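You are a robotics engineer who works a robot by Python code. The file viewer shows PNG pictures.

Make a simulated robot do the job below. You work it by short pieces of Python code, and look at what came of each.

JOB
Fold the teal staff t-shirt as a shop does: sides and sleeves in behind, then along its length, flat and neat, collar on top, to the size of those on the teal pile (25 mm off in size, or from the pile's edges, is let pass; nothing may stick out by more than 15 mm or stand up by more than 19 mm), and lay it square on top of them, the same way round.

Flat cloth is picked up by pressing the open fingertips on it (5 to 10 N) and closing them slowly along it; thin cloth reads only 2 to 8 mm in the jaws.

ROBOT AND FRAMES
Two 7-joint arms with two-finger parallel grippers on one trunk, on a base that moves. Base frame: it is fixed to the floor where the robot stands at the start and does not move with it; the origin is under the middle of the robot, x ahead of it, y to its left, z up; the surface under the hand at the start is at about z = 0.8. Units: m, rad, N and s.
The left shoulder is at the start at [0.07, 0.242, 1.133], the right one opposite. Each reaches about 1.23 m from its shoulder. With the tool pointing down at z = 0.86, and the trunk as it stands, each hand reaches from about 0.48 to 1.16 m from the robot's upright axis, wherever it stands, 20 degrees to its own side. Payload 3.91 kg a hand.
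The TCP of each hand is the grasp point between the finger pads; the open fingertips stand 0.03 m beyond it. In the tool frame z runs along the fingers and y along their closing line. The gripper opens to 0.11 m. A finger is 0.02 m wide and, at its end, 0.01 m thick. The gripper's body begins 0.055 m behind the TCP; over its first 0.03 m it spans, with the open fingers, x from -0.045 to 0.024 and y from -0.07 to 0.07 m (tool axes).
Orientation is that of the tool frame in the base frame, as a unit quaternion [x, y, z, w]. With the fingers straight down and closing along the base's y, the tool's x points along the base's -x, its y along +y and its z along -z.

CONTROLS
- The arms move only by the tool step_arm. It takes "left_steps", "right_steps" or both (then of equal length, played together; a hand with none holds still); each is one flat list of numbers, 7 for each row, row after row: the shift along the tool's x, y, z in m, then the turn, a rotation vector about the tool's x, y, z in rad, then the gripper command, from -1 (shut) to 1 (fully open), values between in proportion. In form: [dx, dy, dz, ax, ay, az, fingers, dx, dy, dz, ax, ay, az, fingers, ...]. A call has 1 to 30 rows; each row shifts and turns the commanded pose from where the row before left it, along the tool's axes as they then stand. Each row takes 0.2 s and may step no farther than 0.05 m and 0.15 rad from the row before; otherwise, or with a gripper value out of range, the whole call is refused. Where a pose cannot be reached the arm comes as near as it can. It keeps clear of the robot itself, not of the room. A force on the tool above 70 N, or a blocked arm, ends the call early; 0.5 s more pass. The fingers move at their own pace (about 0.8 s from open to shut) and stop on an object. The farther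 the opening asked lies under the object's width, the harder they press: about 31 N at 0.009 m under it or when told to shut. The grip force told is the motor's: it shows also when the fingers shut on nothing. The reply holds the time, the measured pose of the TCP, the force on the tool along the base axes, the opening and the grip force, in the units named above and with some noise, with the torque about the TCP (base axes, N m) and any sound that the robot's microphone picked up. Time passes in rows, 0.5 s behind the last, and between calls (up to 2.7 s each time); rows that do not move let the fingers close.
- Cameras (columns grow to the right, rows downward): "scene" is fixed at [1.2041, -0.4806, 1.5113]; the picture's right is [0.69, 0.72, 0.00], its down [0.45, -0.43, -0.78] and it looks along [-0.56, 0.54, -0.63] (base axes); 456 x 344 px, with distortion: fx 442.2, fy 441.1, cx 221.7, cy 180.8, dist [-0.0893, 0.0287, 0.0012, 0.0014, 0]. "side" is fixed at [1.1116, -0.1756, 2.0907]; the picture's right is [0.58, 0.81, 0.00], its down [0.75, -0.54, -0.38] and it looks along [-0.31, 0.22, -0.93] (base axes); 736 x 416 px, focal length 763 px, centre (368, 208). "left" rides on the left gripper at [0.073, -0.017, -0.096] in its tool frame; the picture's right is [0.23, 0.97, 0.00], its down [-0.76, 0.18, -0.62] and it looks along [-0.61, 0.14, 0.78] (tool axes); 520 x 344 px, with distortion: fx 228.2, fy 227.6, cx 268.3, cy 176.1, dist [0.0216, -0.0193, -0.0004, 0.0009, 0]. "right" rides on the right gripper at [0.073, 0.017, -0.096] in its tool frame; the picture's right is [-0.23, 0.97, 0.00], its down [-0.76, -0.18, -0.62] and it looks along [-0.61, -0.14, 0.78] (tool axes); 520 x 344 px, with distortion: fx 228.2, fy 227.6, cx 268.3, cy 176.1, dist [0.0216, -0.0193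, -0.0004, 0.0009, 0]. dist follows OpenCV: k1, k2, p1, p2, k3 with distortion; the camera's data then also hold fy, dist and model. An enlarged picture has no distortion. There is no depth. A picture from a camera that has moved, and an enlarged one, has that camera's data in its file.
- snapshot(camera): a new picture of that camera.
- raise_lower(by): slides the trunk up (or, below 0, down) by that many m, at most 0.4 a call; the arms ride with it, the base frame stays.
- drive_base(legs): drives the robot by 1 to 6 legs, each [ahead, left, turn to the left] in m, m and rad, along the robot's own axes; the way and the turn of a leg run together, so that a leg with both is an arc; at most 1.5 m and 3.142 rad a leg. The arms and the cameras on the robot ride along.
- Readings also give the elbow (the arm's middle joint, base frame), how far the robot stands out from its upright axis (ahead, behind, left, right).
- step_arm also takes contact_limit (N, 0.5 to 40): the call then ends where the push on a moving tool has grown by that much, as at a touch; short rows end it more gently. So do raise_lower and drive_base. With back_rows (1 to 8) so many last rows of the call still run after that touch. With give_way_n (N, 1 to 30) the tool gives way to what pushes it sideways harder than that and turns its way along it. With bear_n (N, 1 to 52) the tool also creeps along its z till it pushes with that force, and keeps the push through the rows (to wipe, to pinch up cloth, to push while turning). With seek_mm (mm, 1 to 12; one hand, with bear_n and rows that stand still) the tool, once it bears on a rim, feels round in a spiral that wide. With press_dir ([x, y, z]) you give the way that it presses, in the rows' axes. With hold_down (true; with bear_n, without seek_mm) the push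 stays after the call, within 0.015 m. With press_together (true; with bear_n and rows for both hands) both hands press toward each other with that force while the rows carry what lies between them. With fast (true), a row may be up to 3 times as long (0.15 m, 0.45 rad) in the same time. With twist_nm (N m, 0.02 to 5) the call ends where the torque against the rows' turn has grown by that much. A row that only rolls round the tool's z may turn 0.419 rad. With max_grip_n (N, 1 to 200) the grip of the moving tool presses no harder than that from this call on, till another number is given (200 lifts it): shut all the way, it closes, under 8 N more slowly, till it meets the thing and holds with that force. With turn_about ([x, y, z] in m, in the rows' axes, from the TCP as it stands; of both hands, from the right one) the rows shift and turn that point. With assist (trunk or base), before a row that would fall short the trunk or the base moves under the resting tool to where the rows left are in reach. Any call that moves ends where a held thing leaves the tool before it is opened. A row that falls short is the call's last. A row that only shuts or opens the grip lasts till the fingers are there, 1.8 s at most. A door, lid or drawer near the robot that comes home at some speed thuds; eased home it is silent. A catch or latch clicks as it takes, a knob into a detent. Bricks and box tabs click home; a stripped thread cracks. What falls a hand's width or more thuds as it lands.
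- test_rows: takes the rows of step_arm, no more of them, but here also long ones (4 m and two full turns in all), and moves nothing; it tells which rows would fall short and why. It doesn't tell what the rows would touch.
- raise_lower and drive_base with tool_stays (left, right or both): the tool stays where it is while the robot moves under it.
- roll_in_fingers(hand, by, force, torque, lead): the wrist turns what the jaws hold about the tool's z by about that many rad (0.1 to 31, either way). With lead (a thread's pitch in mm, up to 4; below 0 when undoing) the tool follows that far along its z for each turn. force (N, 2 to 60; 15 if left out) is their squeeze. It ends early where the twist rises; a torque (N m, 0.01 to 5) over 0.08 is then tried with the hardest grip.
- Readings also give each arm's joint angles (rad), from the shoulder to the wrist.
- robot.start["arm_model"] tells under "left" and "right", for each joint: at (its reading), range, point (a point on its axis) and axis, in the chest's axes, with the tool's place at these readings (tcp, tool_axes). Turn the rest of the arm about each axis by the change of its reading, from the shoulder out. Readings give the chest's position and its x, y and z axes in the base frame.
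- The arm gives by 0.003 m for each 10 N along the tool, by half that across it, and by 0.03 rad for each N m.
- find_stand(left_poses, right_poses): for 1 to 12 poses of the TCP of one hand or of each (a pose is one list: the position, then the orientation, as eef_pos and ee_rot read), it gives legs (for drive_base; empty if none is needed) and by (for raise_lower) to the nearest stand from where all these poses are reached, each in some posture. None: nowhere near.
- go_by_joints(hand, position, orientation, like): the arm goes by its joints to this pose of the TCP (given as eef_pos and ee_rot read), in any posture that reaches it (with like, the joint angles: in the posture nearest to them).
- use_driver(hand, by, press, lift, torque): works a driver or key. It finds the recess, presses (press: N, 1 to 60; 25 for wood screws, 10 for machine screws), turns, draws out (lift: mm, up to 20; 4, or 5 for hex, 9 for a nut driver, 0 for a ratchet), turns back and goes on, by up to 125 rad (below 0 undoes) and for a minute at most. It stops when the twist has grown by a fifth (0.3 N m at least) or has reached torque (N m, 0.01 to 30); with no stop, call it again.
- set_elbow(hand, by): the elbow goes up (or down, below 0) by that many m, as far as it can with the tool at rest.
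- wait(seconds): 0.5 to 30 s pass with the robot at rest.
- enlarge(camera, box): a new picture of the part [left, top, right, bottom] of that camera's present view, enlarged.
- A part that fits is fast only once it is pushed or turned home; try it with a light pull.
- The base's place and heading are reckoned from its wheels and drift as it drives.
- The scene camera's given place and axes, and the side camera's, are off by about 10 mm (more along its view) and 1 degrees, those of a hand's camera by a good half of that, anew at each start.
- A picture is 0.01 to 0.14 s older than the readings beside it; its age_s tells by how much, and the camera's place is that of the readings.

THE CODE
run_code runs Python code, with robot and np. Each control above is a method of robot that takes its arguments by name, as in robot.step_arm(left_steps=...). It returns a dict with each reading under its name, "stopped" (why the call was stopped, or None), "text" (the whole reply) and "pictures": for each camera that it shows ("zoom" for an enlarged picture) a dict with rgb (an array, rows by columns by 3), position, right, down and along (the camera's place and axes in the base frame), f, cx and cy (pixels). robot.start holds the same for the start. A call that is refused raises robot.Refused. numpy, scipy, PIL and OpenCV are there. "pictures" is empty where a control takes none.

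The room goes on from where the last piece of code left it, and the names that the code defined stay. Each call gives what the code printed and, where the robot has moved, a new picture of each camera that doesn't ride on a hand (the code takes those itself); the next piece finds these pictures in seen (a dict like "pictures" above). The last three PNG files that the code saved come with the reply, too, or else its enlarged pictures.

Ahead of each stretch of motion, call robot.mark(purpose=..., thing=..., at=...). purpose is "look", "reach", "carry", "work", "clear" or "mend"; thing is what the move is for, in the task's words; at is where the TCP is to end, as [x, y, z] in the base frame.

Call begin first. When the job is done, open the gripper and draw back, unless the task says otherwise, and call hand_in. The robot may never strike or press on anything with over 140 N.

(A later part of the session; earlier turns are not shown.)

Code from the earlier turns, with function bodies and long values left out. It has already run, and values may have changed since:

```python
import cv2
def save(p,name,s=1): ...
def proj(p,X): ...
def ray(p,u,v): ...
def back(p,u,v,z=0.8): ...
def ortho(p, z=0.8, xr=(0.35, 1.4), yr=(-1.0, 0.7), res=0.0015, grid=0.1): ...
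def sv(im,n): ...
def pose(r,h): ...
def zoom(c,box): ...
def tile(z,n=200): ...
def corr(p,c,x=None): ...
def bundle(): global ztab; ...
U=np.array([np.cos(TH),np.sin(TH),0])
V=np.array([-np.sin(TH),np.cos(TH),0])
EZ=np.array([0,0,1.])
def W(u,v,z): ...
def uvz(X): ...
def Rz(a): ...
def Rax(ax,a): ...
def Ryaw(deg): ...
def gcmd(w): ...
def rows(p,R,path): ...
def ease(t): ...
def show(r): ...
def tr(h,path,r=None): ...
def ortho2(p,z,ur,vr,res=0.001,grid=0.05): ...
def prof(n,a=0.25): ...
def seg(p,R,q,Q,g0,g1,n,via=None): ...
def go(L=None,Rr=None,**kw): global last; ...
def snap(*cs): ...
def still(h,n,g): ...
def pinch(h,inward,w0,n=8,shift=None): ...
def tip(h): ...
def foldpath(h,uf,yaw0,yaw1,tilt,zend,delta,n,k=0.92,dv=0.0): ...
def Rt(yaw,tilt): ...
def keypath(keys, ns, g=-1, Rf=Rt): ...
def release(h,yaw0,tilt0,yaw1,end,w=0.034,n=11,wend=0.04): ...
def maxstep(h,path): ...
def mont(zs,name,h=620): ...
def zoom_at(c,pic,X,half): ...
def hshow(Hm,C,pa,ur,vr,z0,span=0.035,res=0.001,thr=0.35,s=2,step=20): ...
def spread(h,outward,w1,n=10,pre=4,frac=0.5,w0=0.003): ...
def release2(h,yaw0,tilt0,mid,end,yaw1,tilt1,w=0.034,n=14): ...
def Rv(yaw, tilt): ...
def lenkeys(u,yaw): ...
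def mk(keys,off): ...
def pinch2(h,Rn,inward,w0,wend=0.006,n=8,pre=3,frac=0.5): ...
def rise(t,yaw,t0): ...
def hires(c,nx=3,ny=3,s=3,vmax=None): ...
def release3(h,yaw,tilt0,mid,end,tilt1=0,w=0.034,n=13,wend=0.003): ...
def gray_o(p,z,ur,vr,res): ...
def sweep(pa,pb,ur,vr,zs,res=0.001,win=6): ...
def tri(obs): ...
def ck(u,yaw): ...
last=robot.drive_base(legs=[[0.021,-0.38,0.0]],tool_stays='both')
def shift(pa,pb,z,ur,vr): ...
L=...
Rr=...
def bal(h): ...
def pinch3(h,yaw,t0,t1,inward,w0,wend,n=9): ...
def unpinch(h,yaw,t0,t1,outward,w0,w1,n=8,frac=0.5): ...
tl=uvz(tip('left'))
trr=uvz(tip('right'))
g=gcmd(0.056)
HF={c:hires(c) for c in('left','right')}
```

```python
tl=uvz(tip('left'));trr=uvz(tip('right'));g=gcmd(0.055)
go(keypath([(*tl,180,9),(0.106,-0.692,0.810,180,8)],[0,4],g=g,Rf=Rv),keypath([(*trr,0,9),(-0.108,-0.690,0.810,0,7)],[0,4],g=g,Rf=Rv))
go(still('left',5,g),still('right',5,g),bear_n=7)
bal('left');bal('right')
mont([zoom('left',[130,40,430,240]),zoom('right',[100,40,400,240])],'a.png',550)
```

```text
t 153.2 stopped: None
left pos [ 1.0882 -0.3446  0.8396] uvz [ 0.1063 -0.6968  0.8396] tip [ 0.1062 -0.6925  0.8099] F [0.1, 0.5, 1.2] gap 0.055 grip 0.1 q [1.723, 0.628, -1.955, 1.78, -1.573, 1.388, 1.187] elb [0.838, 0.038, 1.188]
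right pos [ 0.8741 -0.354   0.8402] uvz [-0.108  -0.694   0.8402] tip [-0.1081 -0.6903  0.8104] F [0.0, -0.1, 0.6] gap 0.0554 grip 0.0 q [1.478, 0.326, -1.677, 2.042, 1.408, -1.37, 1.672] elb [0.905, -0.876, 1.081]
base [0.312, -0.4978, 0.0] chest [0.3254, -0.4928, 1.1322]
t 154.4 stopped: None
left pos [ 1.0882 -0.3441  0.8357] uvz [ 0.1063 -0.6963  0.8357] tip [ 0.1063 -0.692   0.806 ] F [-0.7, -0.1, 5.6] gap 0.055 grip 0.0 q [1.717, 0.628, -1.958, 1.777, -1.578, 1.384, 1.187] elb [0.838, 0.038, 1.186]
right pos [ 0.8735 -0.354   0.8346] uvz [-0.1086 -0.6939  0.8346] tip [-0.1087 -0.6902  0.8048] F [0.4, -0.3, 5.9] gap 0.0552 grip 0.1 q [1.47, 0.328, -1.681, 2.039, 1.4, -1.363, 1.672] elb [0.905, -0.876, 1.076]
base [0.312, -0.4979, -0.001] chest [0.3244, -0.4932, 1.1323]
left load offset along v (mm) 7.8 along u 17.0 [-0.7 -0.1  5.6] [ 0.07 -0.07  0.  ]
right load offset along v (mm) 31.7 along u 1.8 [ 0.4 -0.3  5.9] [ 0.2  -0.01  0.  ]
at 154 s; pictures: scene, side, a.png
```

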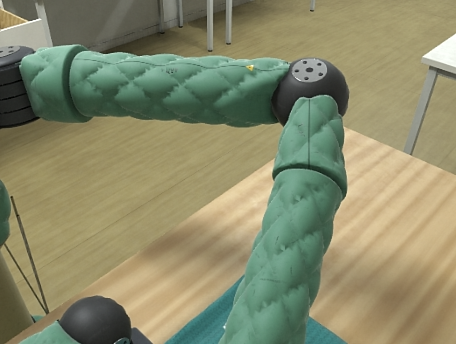

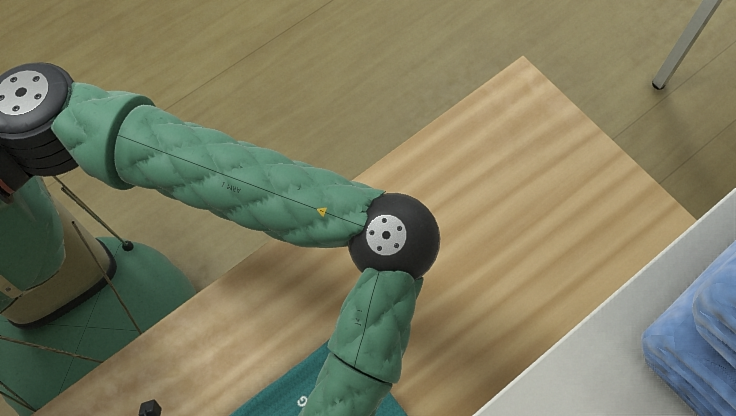

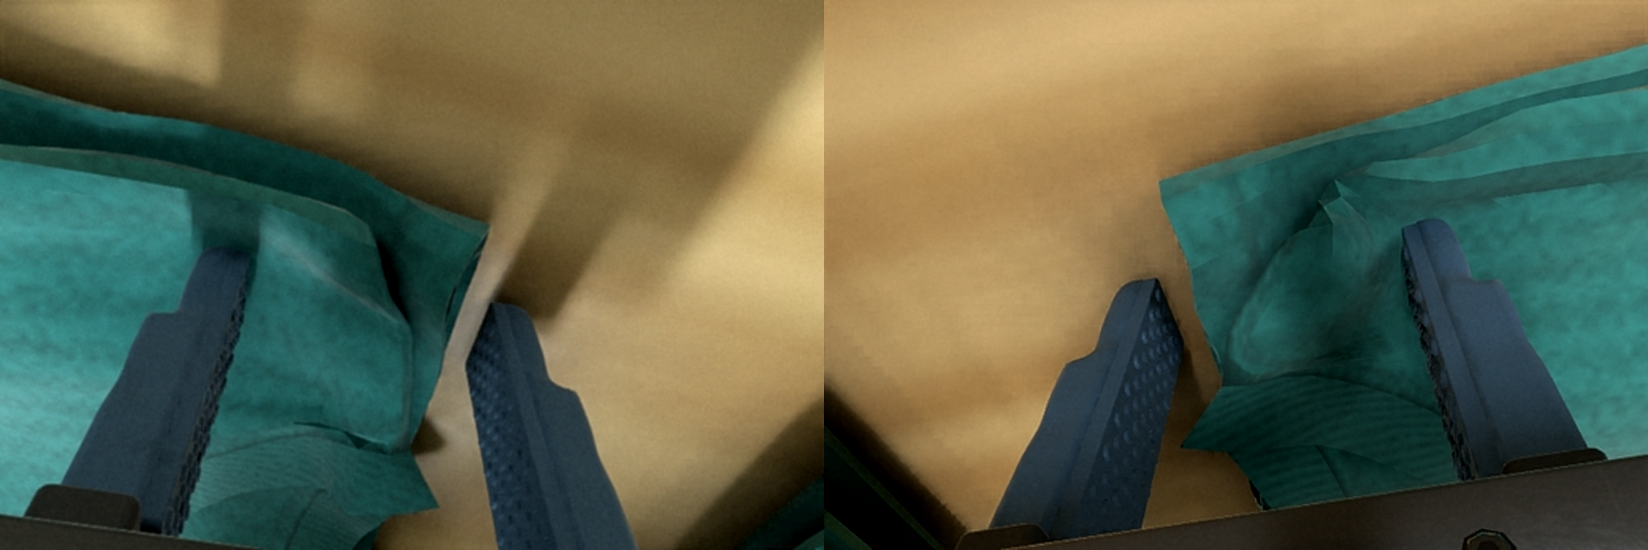

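```python
def yd(t): t=np.radians(t); return V*np.cos(t)+EZ*np.sin(t)
def scoop(h,yaw,t0,dz,w0,wend=0.012,n=10,tmax=17):
    Pi=tip(h)+w0/2*yd(t0); out=[]
    for i in range(0,n+1):
        w=w0*(1-i/n); we=max(w,wend); t=min(tmax,np.degrees(np.arcsin(dz/(we+0.01)))); R=Rv(yaw,t)
        out.append((Pi-we/2*yd(t)-0.03*R[:,2],R,gcmd(w)))
    return out+[out[-1]]*2
robot.mark(purpose='work',thing='pinch all layers of the folded teal t-shirt',at=[float(x) for x in W(0.106,-0.678,0.838)])
go(scoop('left',180,8,0.009,0.055),scoop('right',0,7,0.0087,0.055),bear_n=7)
bal('left');bal('right')
mont([zoom('left',[130,40,430,240]),zoom('right',[100,40,400,240])],'a.png',550)
```

```text
t 157.6 stopped: None
left pos [ 1.0871 -0.3276  0.8388] uvz [ 0.1061 -0.6798  0.8388] tip [ 0.1063 -0.671   0.8101] F [-0.6, 0.5, 8.9] gap 0.0087 grip 25.6 q [1.745, 0.595, -2.004, 1.77, -1.611, 1.489, 1.216] elb [0.845, 0.024, 1.199]
right pos [ 0.8729 -0.3368  0.8368] uvz [-0.1082 -0.6767  0.8368] tip [-0.108  -0.668   0.8081] F [1.2, 1.1, 8.4] gap 0.0067 grip 25.3 q [1.414, 0.36, -1.634, 2.058, 1.342, -1.241, 1.656] elb [0.896, -0.892, 1.049]
base [0.312, -0.4978, 0.0] chest [0.324, -0.4934, 1.1322]
left load offset along v (mm) 0.7 along u 3.5 [-0.6  0.5  8.9] [ 0.1  -0.01  0.01]
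right load offset along v (mm) 0.3 along u 5.7 [1.2 1.1 8.4] [ 0.11 -0.08  0.  ]
at 158 s; pictures: scene, side, a.png
```

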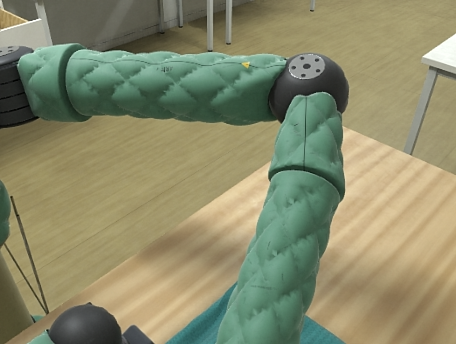

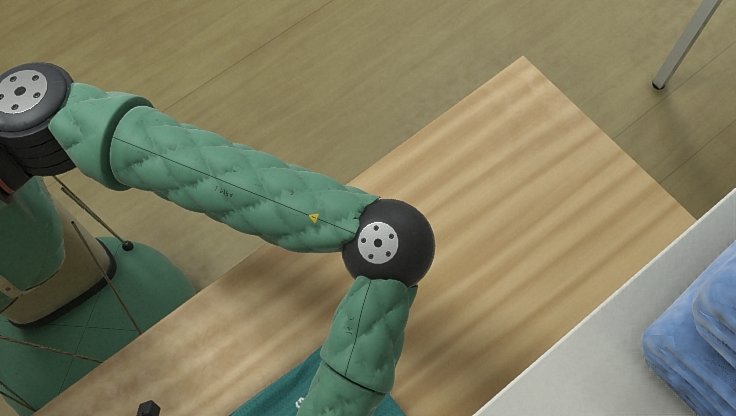

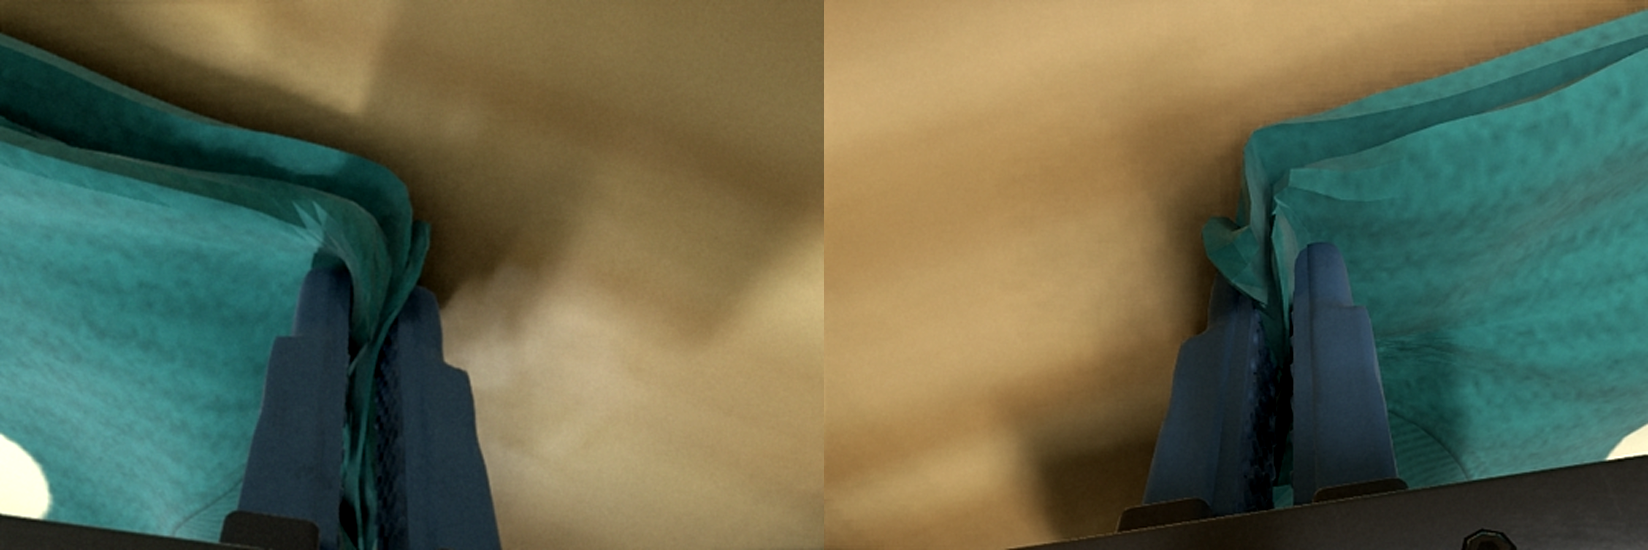

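```python
tl=uvz(tip('left'));trr=uvz(tip('right'))
L=still('left',1,-1)+keypath([(*tl,180,17),(0.106,-0.674,0.85,180,16),(0.104,-0.70,0.925,180,12)],[0,3,7],Rf=Rv)
Rr=still('right',1,-1)+keypath([(*trr,0,17),(-0.109,-0.671,0.85,0,16),(-0.112,-0.697,0.925,0,12)],[0,3,7],Rf=Rv)
robot.mark(purpose='carry',thing='folded teal t-shirt onto the teal pile',at=[float(x) for x in W(0.092,-1.09,0.90)])
go(L,Rr)
P30=snap('left','right');mont([P30['left'],P30['right']],'b.png',550)
mont([zoom('left',[130,40,430,240]),zoom('right',[100,40,400,240])],'a.png',550)
```

```text
t 159.7 stopped: None
left pos [ 1.0861 -0.3536  0.951 ] uvz [ 0.1037 -0.7057  0.951 ] tip [ 0.1036 -0.6994  0.9217] F [-0.4, 0.4, -0.6] gap 0.0073 grip 21.4 q [1.847, 0.613, -1.906, 1.794, -1.475, 1.546, 1.185] elb [0.831, 0.031, 1.246]
right pos [ 0.8717 -0.3632  0.951 ] uvz [-0.1109 -0.703   0.951 ] tip [-0.1112 -0.6969  0.9216] F [0.1, 0.1, -0.3] gap 0.0061 grip 23.2 q [1.562, 0.379, -1.538, 2.096, 1.557, -1.396, 1.663] elb [0.9, -0.902, 1.128]
base [0.312, -0.4978, 0.0] chest [0.3252, -0.4934, 1.1308]
at 160 s; pictures: scene, side, b.png, a.png
```

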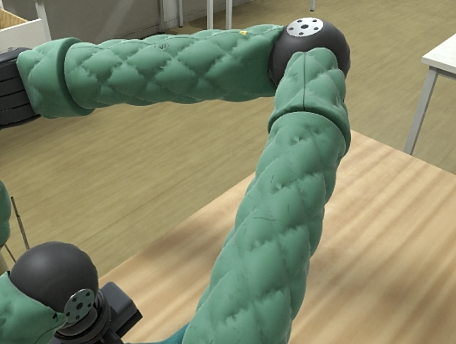

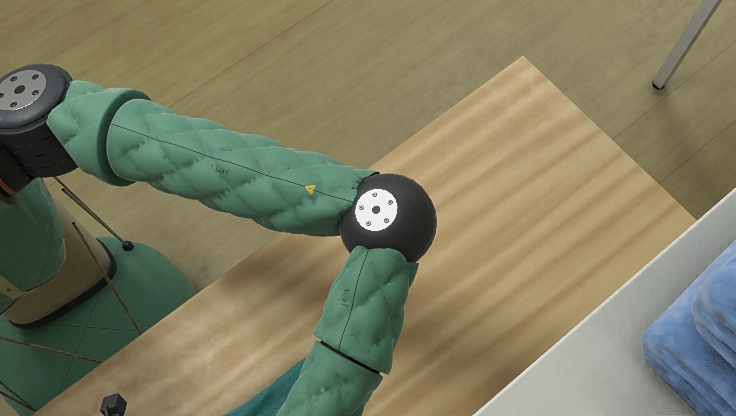

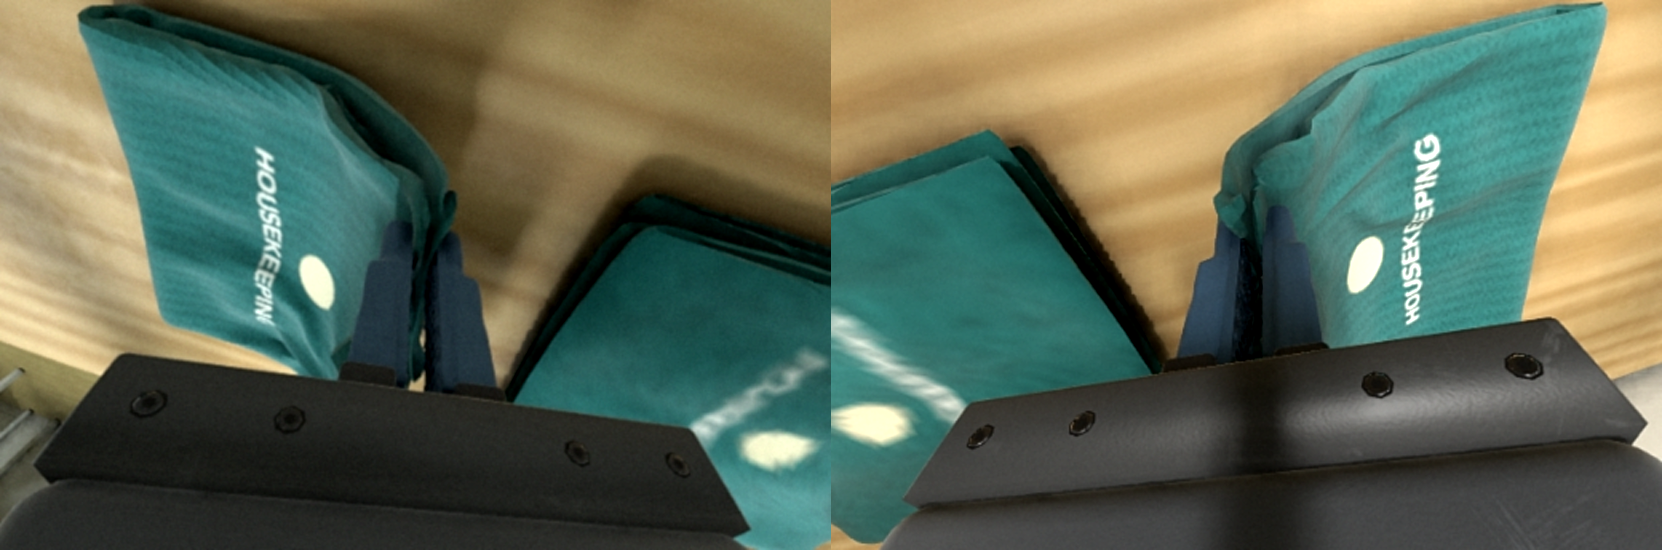

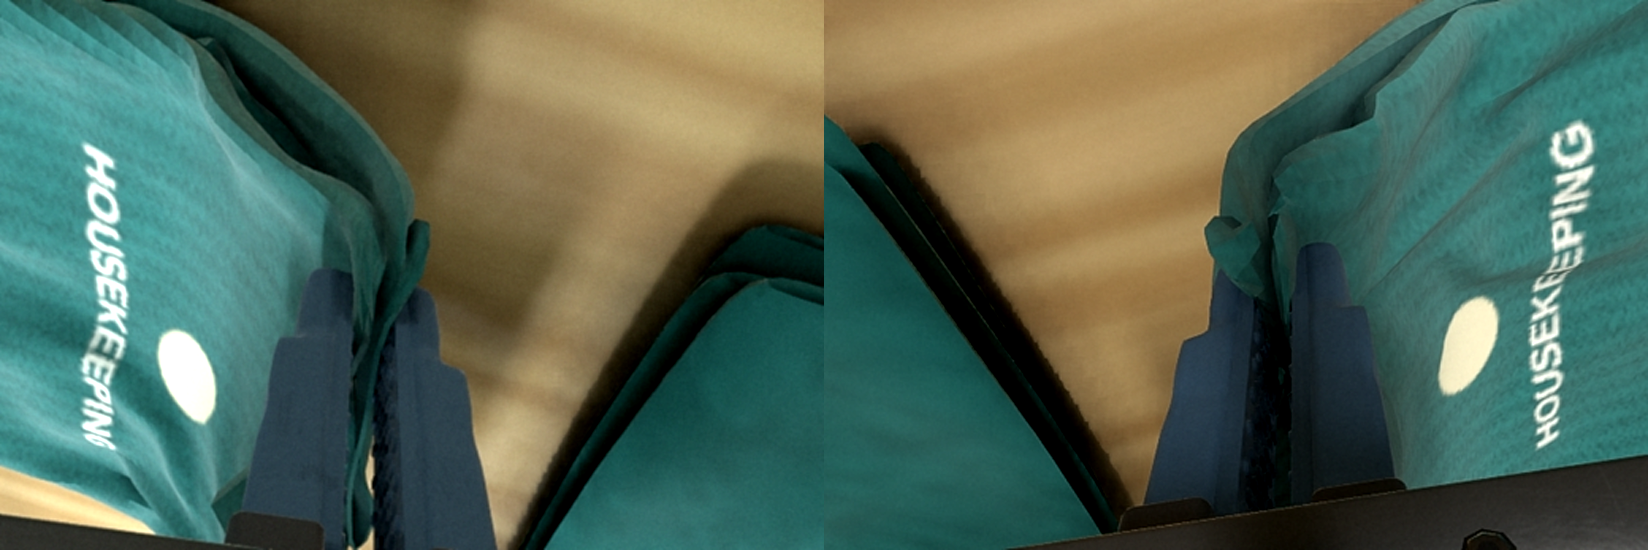

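```python
tl=uvz(tip('left'));trr=uvz(tip('right'))
ns=[0,4,8,11,14,18]
def cpath(t,yaw,du,dv):
    return [(*t,yaw,12),(t[0]-0.006,-0.755+dv,1.01,yaw,10),(du,-0.835+dv,1.068,yaw,10),(du,-0.90+dv,1.072,yaw,12),(du,-0.958+dv,1.037,yaw,16),(du,-1.018+dv,0.975,yaw,21)]
L=keypath(cpath(tl,180,0.091,0.0),ns,Rf=Rv);Rr=keypath(cpath(trr,0,-0.124,0.0),ns,Rf=Rv)
print(maxstep('left',L),robot.test_rows(left_steps=rows(*pose(last,'left'),L),right_steps=rows(*pose(last,'right'),Rr))['text'])
go(L,Rr)
HG={c:hires(c) for c in('left','right')}
save(HG['left'],'l.png',0.7);save(HG['right'],'r.png',0.7)
sv(np.hstack([ortho2(HG[c],0.86,(-0.2,0.17),(-1.2,-0.72),0.0007) for c in ['left','right']]),'c.png')
```

```text
(np.float64(0.0343), np.float64(0.029)) every row is in reach
t 164.8 stopped: None
left pos [ 1.0926 -0.6773  1.0032] uvz [ 0.0917 -1.0292  1.0032] tip [ 0.0918 -1.0185  0.9752] F [-0.7, 0.5, -0.2] gap 0.0073 grip 20.8 q [1.866, 0.009, -1.862, 1.358, -1.314, 1.714, 1.328] elb [0.904, -0.282, 1.279]
right pos [ 0.8768 -0.6892  1.0034] uvz [-0.1244 -1.0288  1.0034] tip [-0.1244 -1.0181  0.9754] F [0.3, 0.5, -0.2] gap 0.0061 grip 23.5 q [1.496, 1.1, -1.354, 2.313, 1.78, -1.37, 1.148] elb [0.662, -1.202, 1.119]
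base [0.312, -0.4979, -0.001] chest [0.3245, -0.4992, 1.1312]
at 165 s; pictures: scene, side, l.png, r.png, c.png
```

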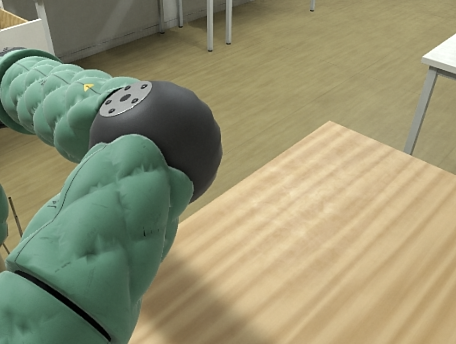

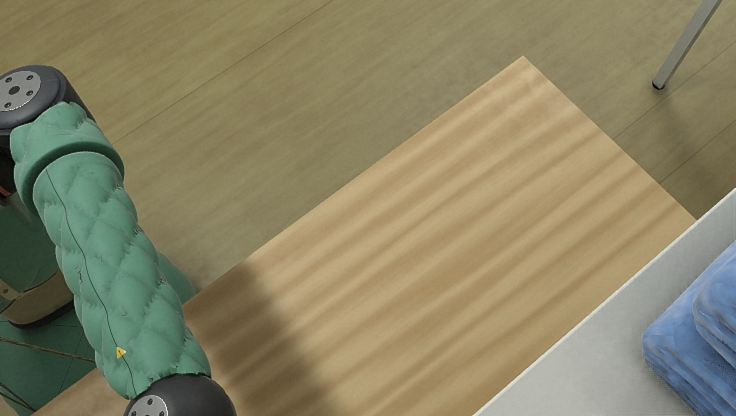

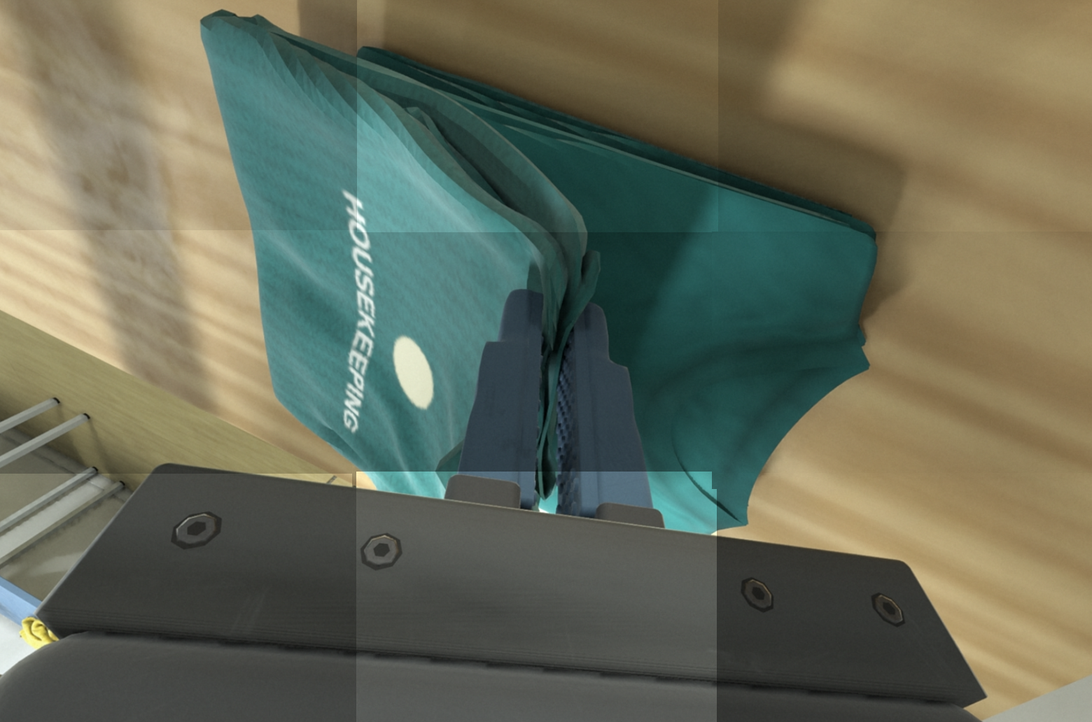

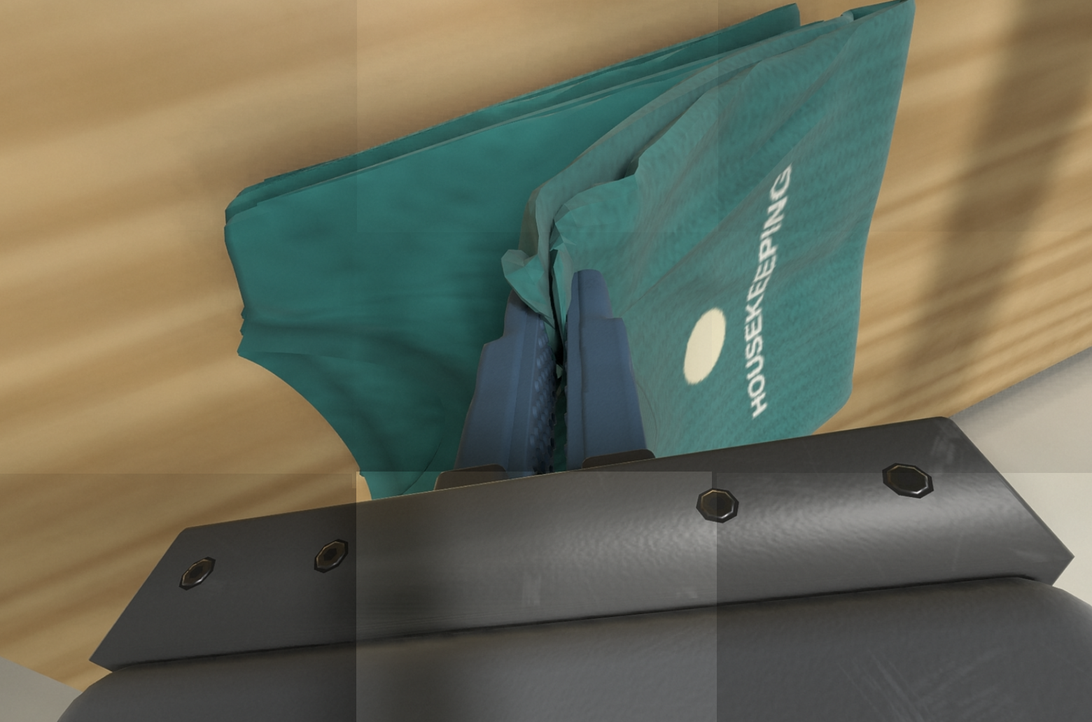

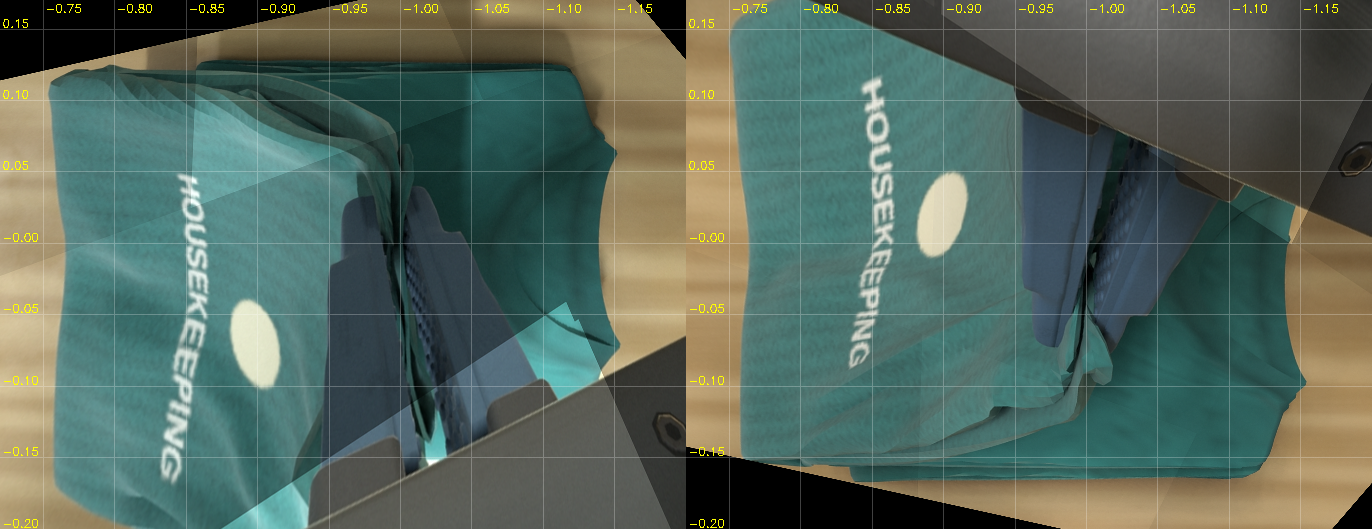

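```python
tl=uvz(tip('left'));trr=uvz(tip('right'))
ns=[0,4,7,10]
L=keypath([(*tl,180,21),(0.091,-1.062,0.925,180,28),(0.091,-1.089,0.890,180,33),(0.091,-1.099,0.871,180,36)],ns,Rf=Rv)
Rr=keypath([(*trr,0,21),(-0.125,-1.060,0.925,0,28),(-0.125,-1.086,0.890,0,33),(-0.125,-1.096,0.871,0,36)],ns,Rf=Rv)
print(maxstep('left',L),robot.test_rows(left_steps=rows(*pose(last,'left'),L),right_steps=rows(*pose(last,'right'),Rr))['text'])
go(L,Rr)
HH={c:hires(c) for c in('left','right')}
save(HH['left'],'l.png',0.7);save(HH['right'],'r.png',0.7)
sv(np.hstack([ortho2(HH[c],0.875,(-0.2,0.17),(-1.2,-0.72),0.0007) for c in ['left','right']]),'c.png')
```

```text
(np.float64(0.023), np.float64(0.04)) every row is in reach
t 167.3 stopped: None
left pos [ 1.0971 -0.7647  0.8962] uvz [ 0.0912 -1.1167  0.8962] tip [ 0.0911 -1.099   0.872 ] F [-0.8, 2.5, 2.7] gap 0.0076 grip 22.5 q [1.733, -0.284, -2.007, 1.014, -1.361, 1.852, 1.264] elb [0.889, -0.436, 1.199]
right pos [ 0.8805 -0.7734  0.8964] uvz [-0.1255 -1.1131  0.8964] tip [-0.1254 -1.0953  0.8722] F [-0.3, 0.7, 2.1] gap 0.0061 grip 23.2 q [1.237, 1.325, -1.368, 2.244, 1.878, -1.063, 0.731] elb [0.544, -1.253, 1.084]
base [0.312, -0.4978, 0.0] chest [0.3231, -0.501, 1.1313]
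at 167 s; pictures: scene, side, l.png, r.png, c.png
```

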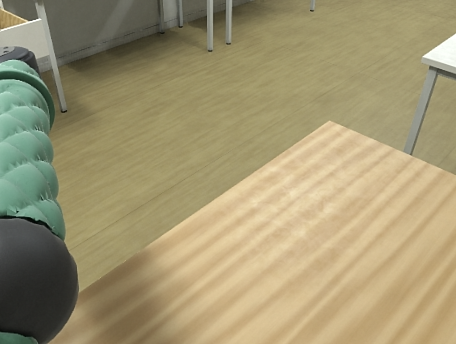

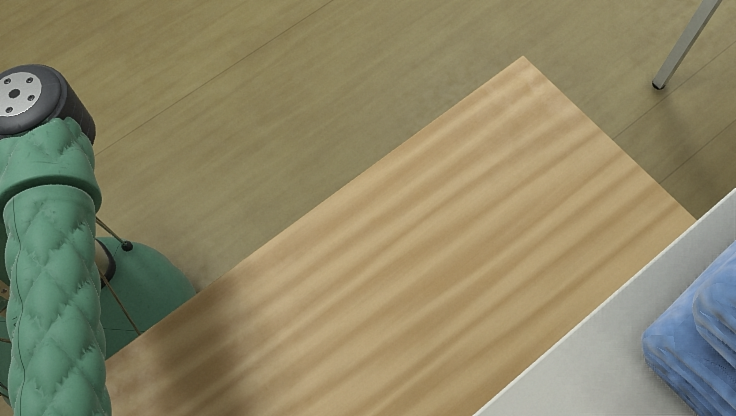

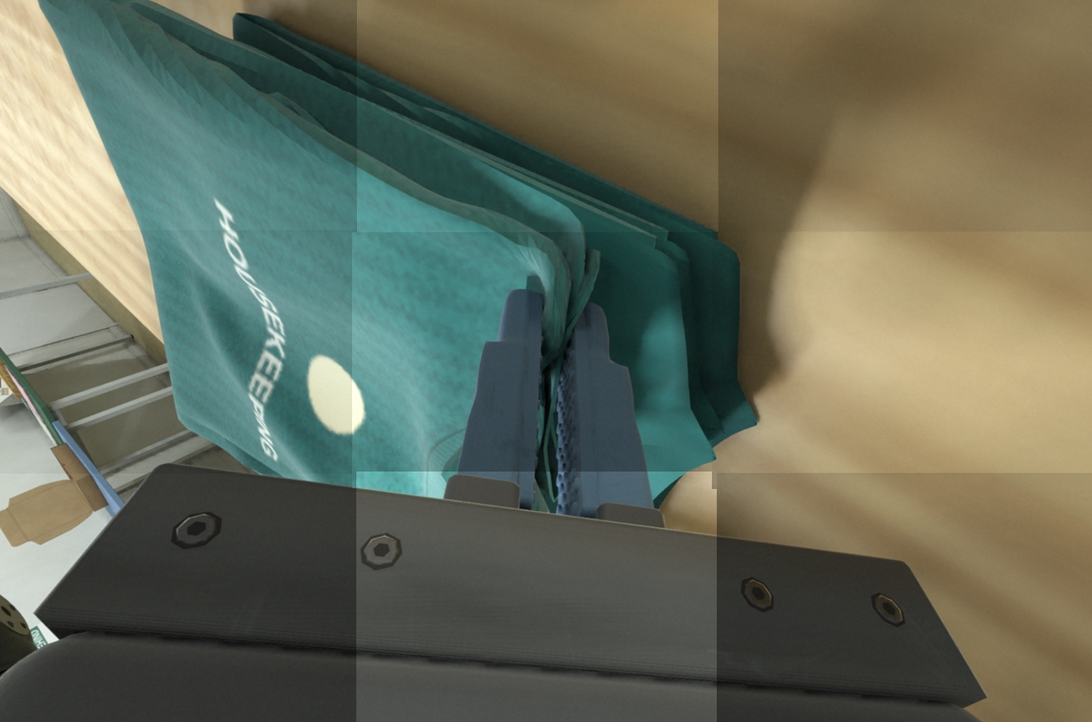

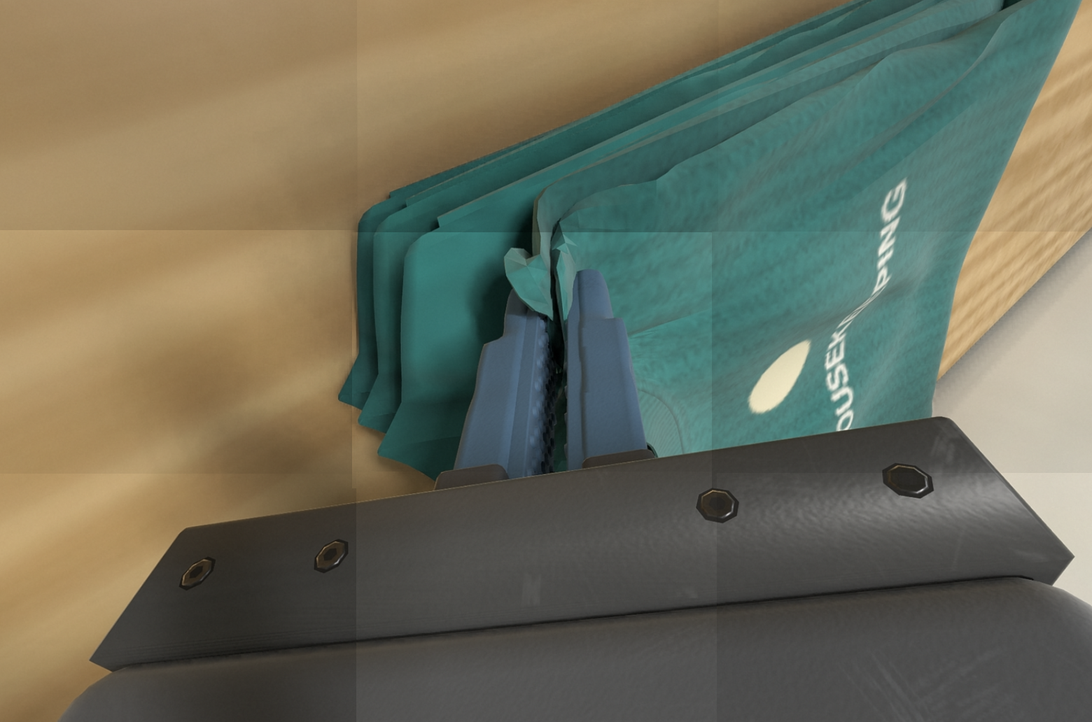

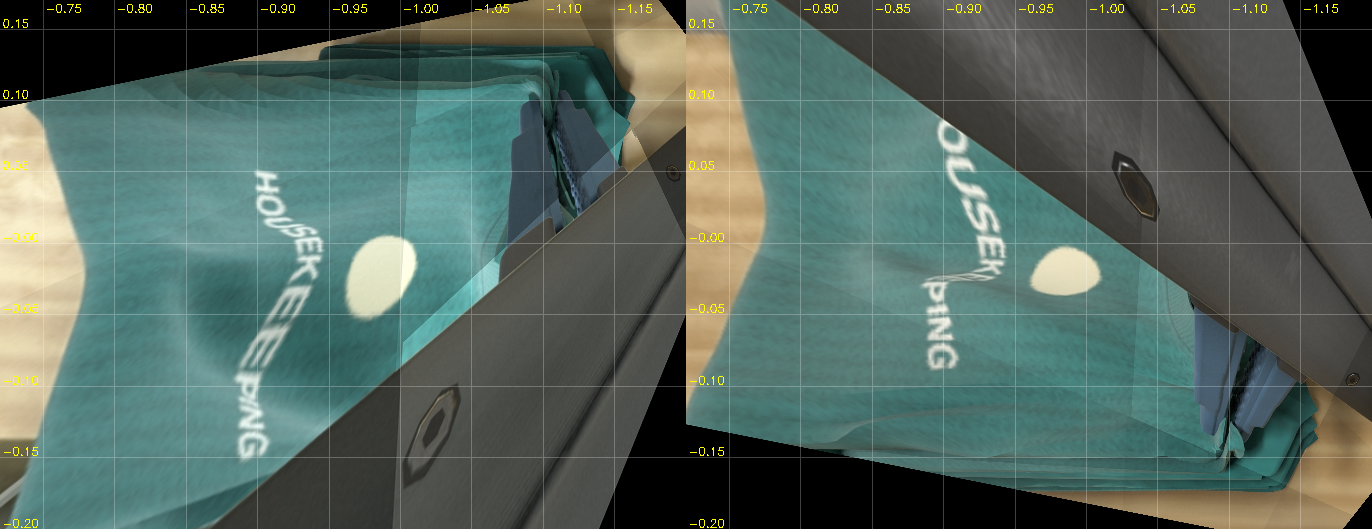

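```python
def disc(p,guess):
    im=p['rgb'].astype(int); m=((im[...,0]>150)&(im[...,1]>150)&(im[...,1]>=im[...,0]-8)).astype(np.uint8)
    n,lab,st,cen=cv2.connectedComponentsWithStats(m); k=lab[int(guess[1]),int(guess[0])]; return tuple(cen[k])
print('disc',tri([(HH['left'],(335/.7,393/.7)),(HH['right'],(780/.7,375/.7))]))
print('pile near collar corner',tri([(HH['right'],(379/.7,453/.7)),(HG['right'],(238/.7,353/.7)),(HG['left'],(746/.7,524/.7))]))
print('pile far collar corner',tri([(HH['left'],(716/.7,459/.7)),(HG['left'],(869/.7,368/.7))]))
print('pile near hem corner',tri([(HH['right'],(415/.7,238/.7)),(HG['right'],(227/.7,224/.7))]))
print('pile far hem corner',tri([(HH['left'],(675/.7,257/.7)),(HG['left'],(874/.7,238/.7))]))
```

```text
disc (array([-0.0214, -0.9837,  0.8734]), array([0.0006, 0.0006]))
pile near collar corner (array([-0.0905, -1.1621,  0.841 ]), array([0.001 , 0.0005, 0.0008]))
pile far collar corner (array([ 0.0533, -1.1614,  0.8379]), array([0., 0.]))
pile near hem corner (array([-0.1544, -1.1244,  0.8546]), array([0.002, 0.002]))
pile far hem corner (array([ 0.1185, -1.1219,  0.8502]), array([0.0005, 0.0005]))
at 167 s; pictures: none, as the robot has not moved
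```

```python
tl=uvz(tip('left'));trr=uvz(tip('right'))
ns=[0,3,6,9,13,18]
def rel(t,yaw):
    u,v=t[:2]; p=keypath([(*t,yaw,36),(u,v+0.005,0.882,yaw,35),(u,v-0.03,0.884,yaw,26),(u,v-0.062,0.887,yaw,16),(u,v-0.05,0.95,yaw,6),(u,-1.06,0.985,yaw,0)],ns,Rf=Rv)
    ws=[0.014,0.021,0.027]+[0.027]*11+[0.005]*4
    return [(a,R,gcmd(w)) for (a,R,_),w in zip(p,ws)]
L=rel(tl,180);Rr=rel(trr,0)
print(maxstep('left',L),robot.test_rows(left_steps=rows(*pose(last,'left'),L),right_steps=rows(*pose(last,'right'),Rr))['text'])
robot.mark(purpose='clear',thing='folded teal t-shirt on the teal pile',at=[float(x) for x in L[-1][0]])
go(L,Rr)
HI={c:hires(c) for c in('left','right')}
save(HI['left'],'l.png');save(HI['right'],'r.png')
sv(np.hstack([ortho2(HI[c],0.88,(-0.2,0.17),(-1.22,-0.76),0.0007) for c in ['left','right']]),'c.png')
```

```text
(np.float64(0.0271), np.float64(0.063)) every row is in reach
t 171.4 stopped: None
left pos [ 1.0937 -0.7085  1.0141] uvz [ 0.091  -1.0604  1.0141] tip [ 0.091  -1.0605  0.9841] F [0.1, 0.0, -0.2] gap 0.005 grip 0.1 q [1.806, 0.098, -1.735, 1.424, -1.325, 1.463, 1.351] elb [0.911, -0.235, 1.254]
right pos [ 0.8773 -0.7208  1.0136] uvz [-0.1257 -1.0604  1.0136] tip [-0.1258 -1.0605  0.9836] F [0.2, -0.1, 0.1] gap 0.0043 grip 0.0 q [1.553, 1.026, -1.372, 2.311, 1.682, -1.717, 1.232] elb [0.695, -1.181, 1.136]
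base [0.312, -0.4979, -0.001] chest [0.3246, -0.4985, 1.1326]
at 171 s; pictures: scene, side, l.png, r.png, c.png
```

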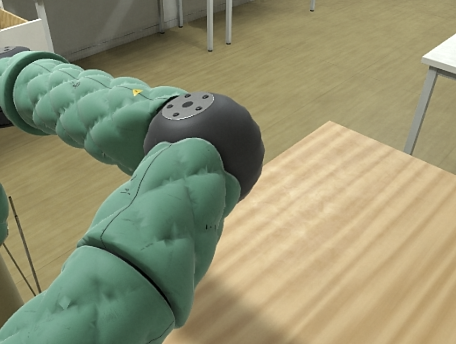

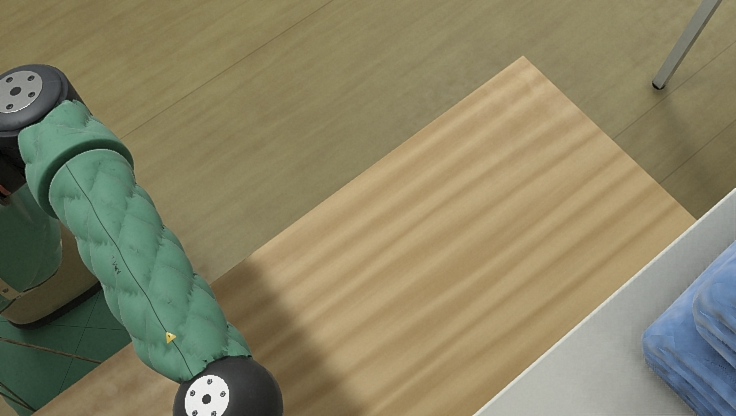

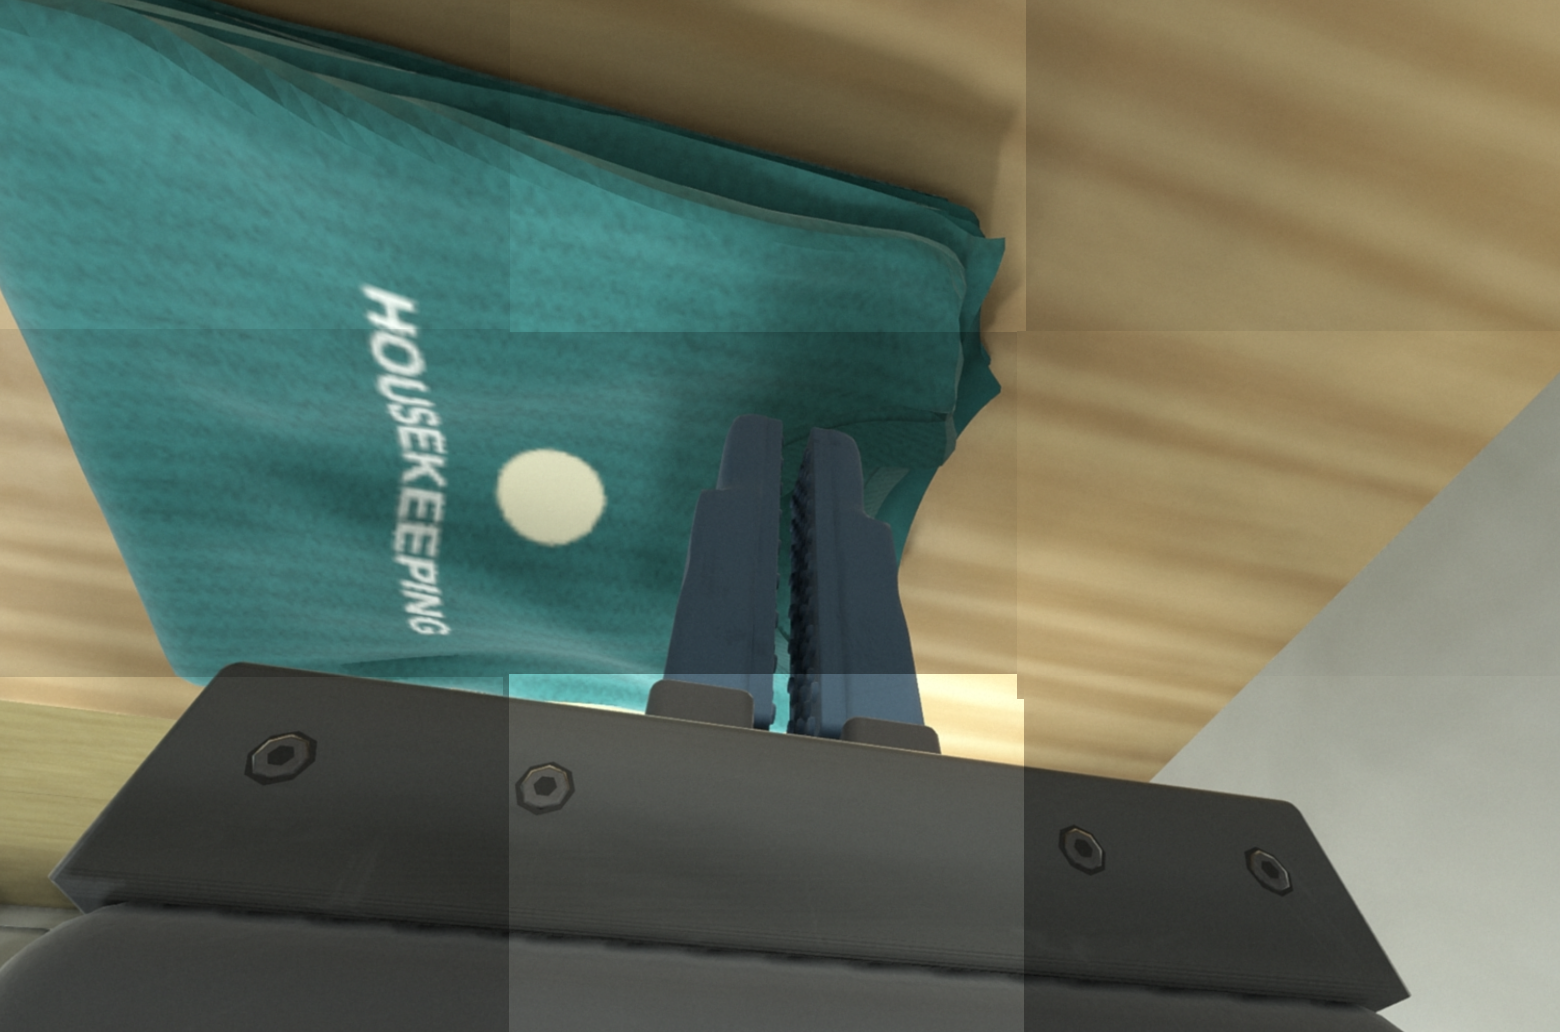

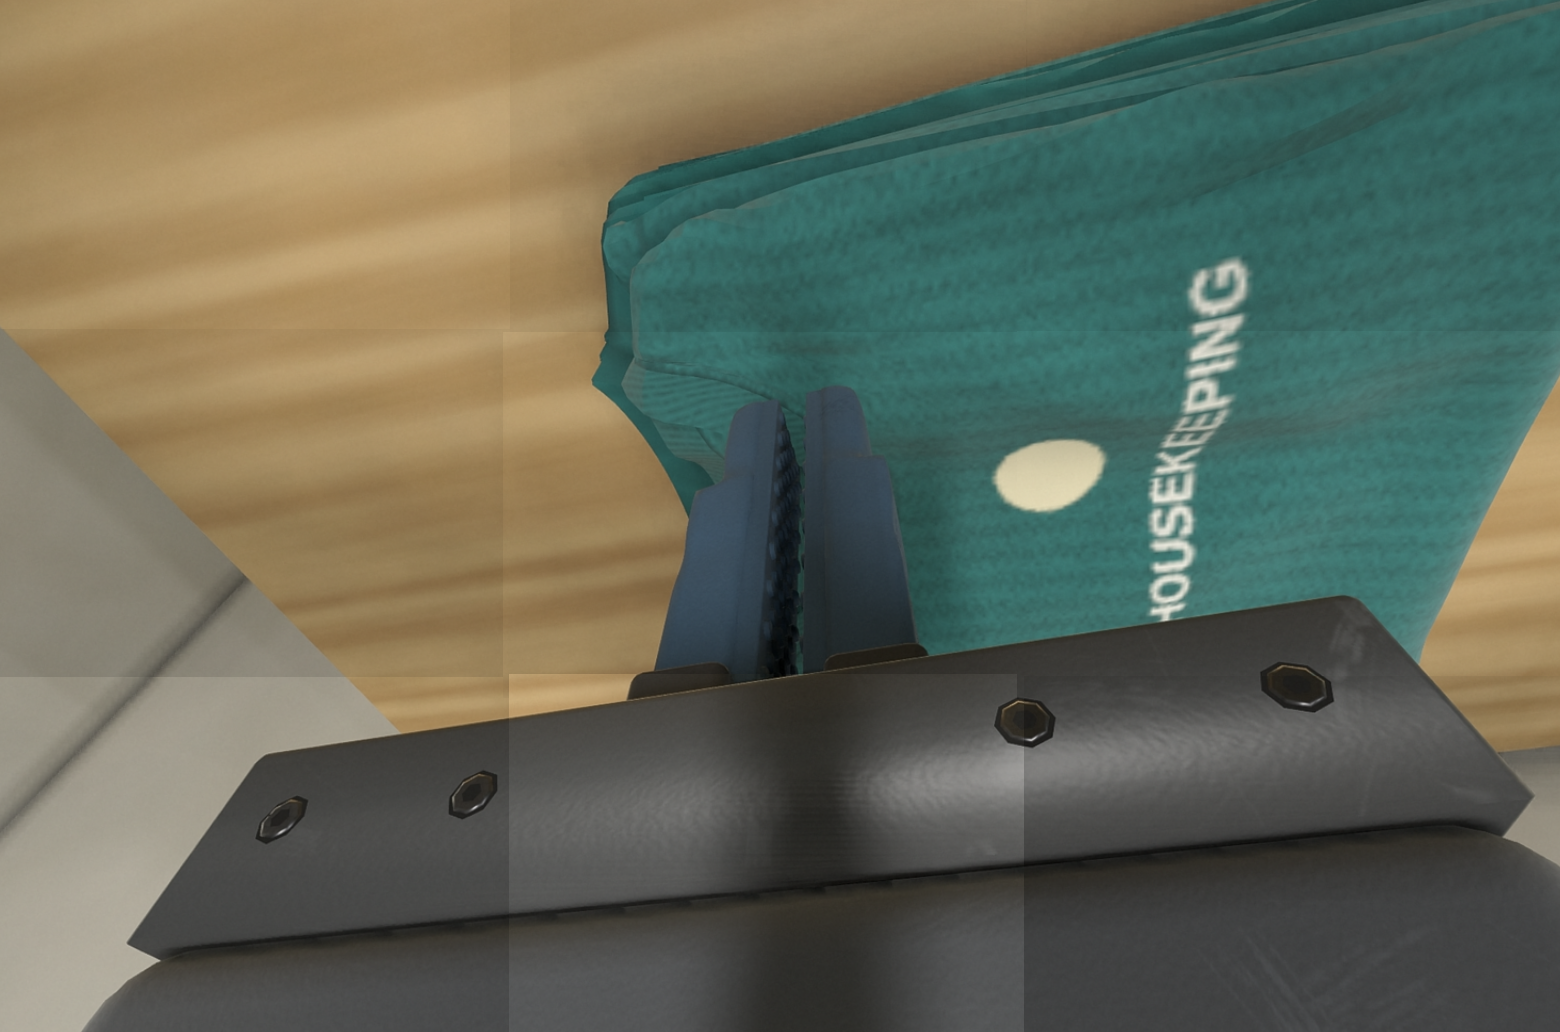

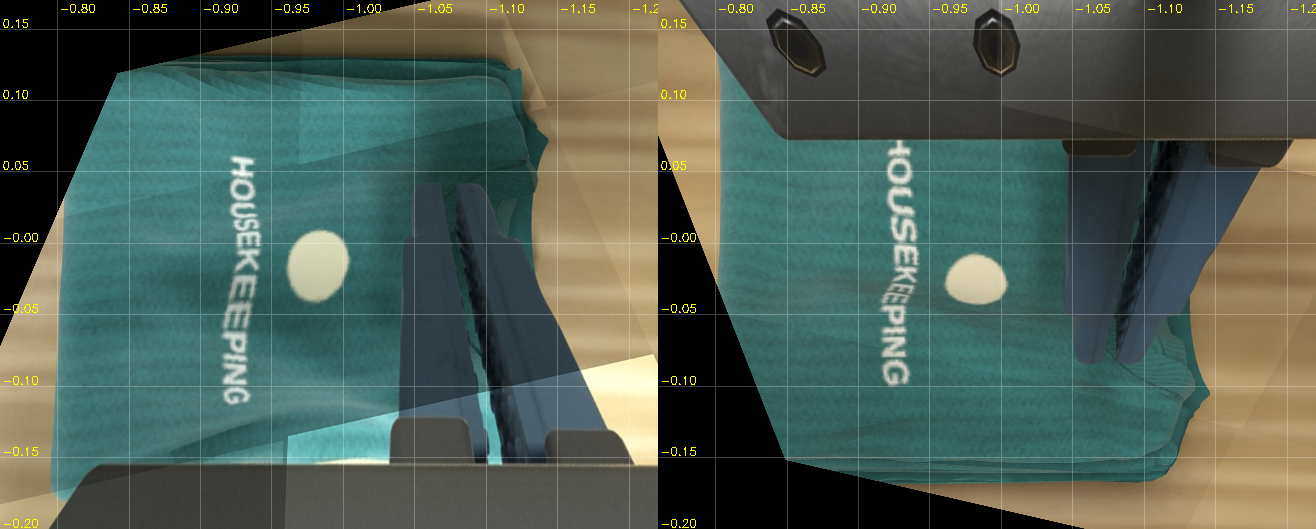

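```python
tl=uvz(tip('left'));trr=uvz(tip('right'));g=gcmd(0.005)
robot.mark(purpose='look',thing='flatness of the folded teal t-shirt on the pile',at=[float(x) for x in W(0.091,-0.95,1.015)])
go(keypath([(*tl,180,0),(0.091,-0.95,0.985,180,0)],[0,6],g=g,Rf=Rv),keypath([(*trr,0,0),(-0.126,-0.95,0.985,0,0)],[0,6],g=g,Rf=Rv))
HJ={c:hires(c) for c in('left','right')}
save(HJ['left'],'l.png');save(HJ['right'],'r.png')
ur=(-0.18,0.15);vr=(-1.18,-0.78);zs3=np.arange(0.84,0.925,0.001)
R1=sweep(HI['left'],HJ['left'],ur,vr,zs3,win=5);R2=sweep(HI['right'],HJ['right'],ur,vr,zs3,win=5)
def hm(R,thr=0.3):
    a=hshow(*R,HI['left'],ur,vr,0.86,span=0.05,thr=thr); return a[:,a.shape[1]//2:]
sv(np.hstack([hm(R1),hm(R2)]),'a.png')
```

```text
t 173.1 stopped: None
left pos [ 1.0869 -0.5978  1.0155] uvz [ 0.0906 -0.9495  1.0155] tip [ 0.0905 -0.9495  0.9855] F [0.2, 0.2, -0.1] gap 0.005 grip 0.1 q [1.822, 0.295, -1.745, 1.606, -1.34, 1.461, 1.333] elb [0.896, -0.13, 1.258]
right pos [ 0.8718 -0.6104  1.0158] uvz [-0.1249 -0.9498  1.0158] tip [-0.1248 -0.9496  0.9858] F [0.1, -0.2, 0.1] gap 0.0043 grip 0.0 q [1.574, 0.799, -1.391, 2.29, 1.681, -1.702, 1.438] elb [0.787, -1.099, 1.141]
base [0.312, -0.4979, -0.001] chest [0.325, -0.4968, 1.1323]
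at 173 s; pictures: scene, side, l.png, r.png, a.png
```

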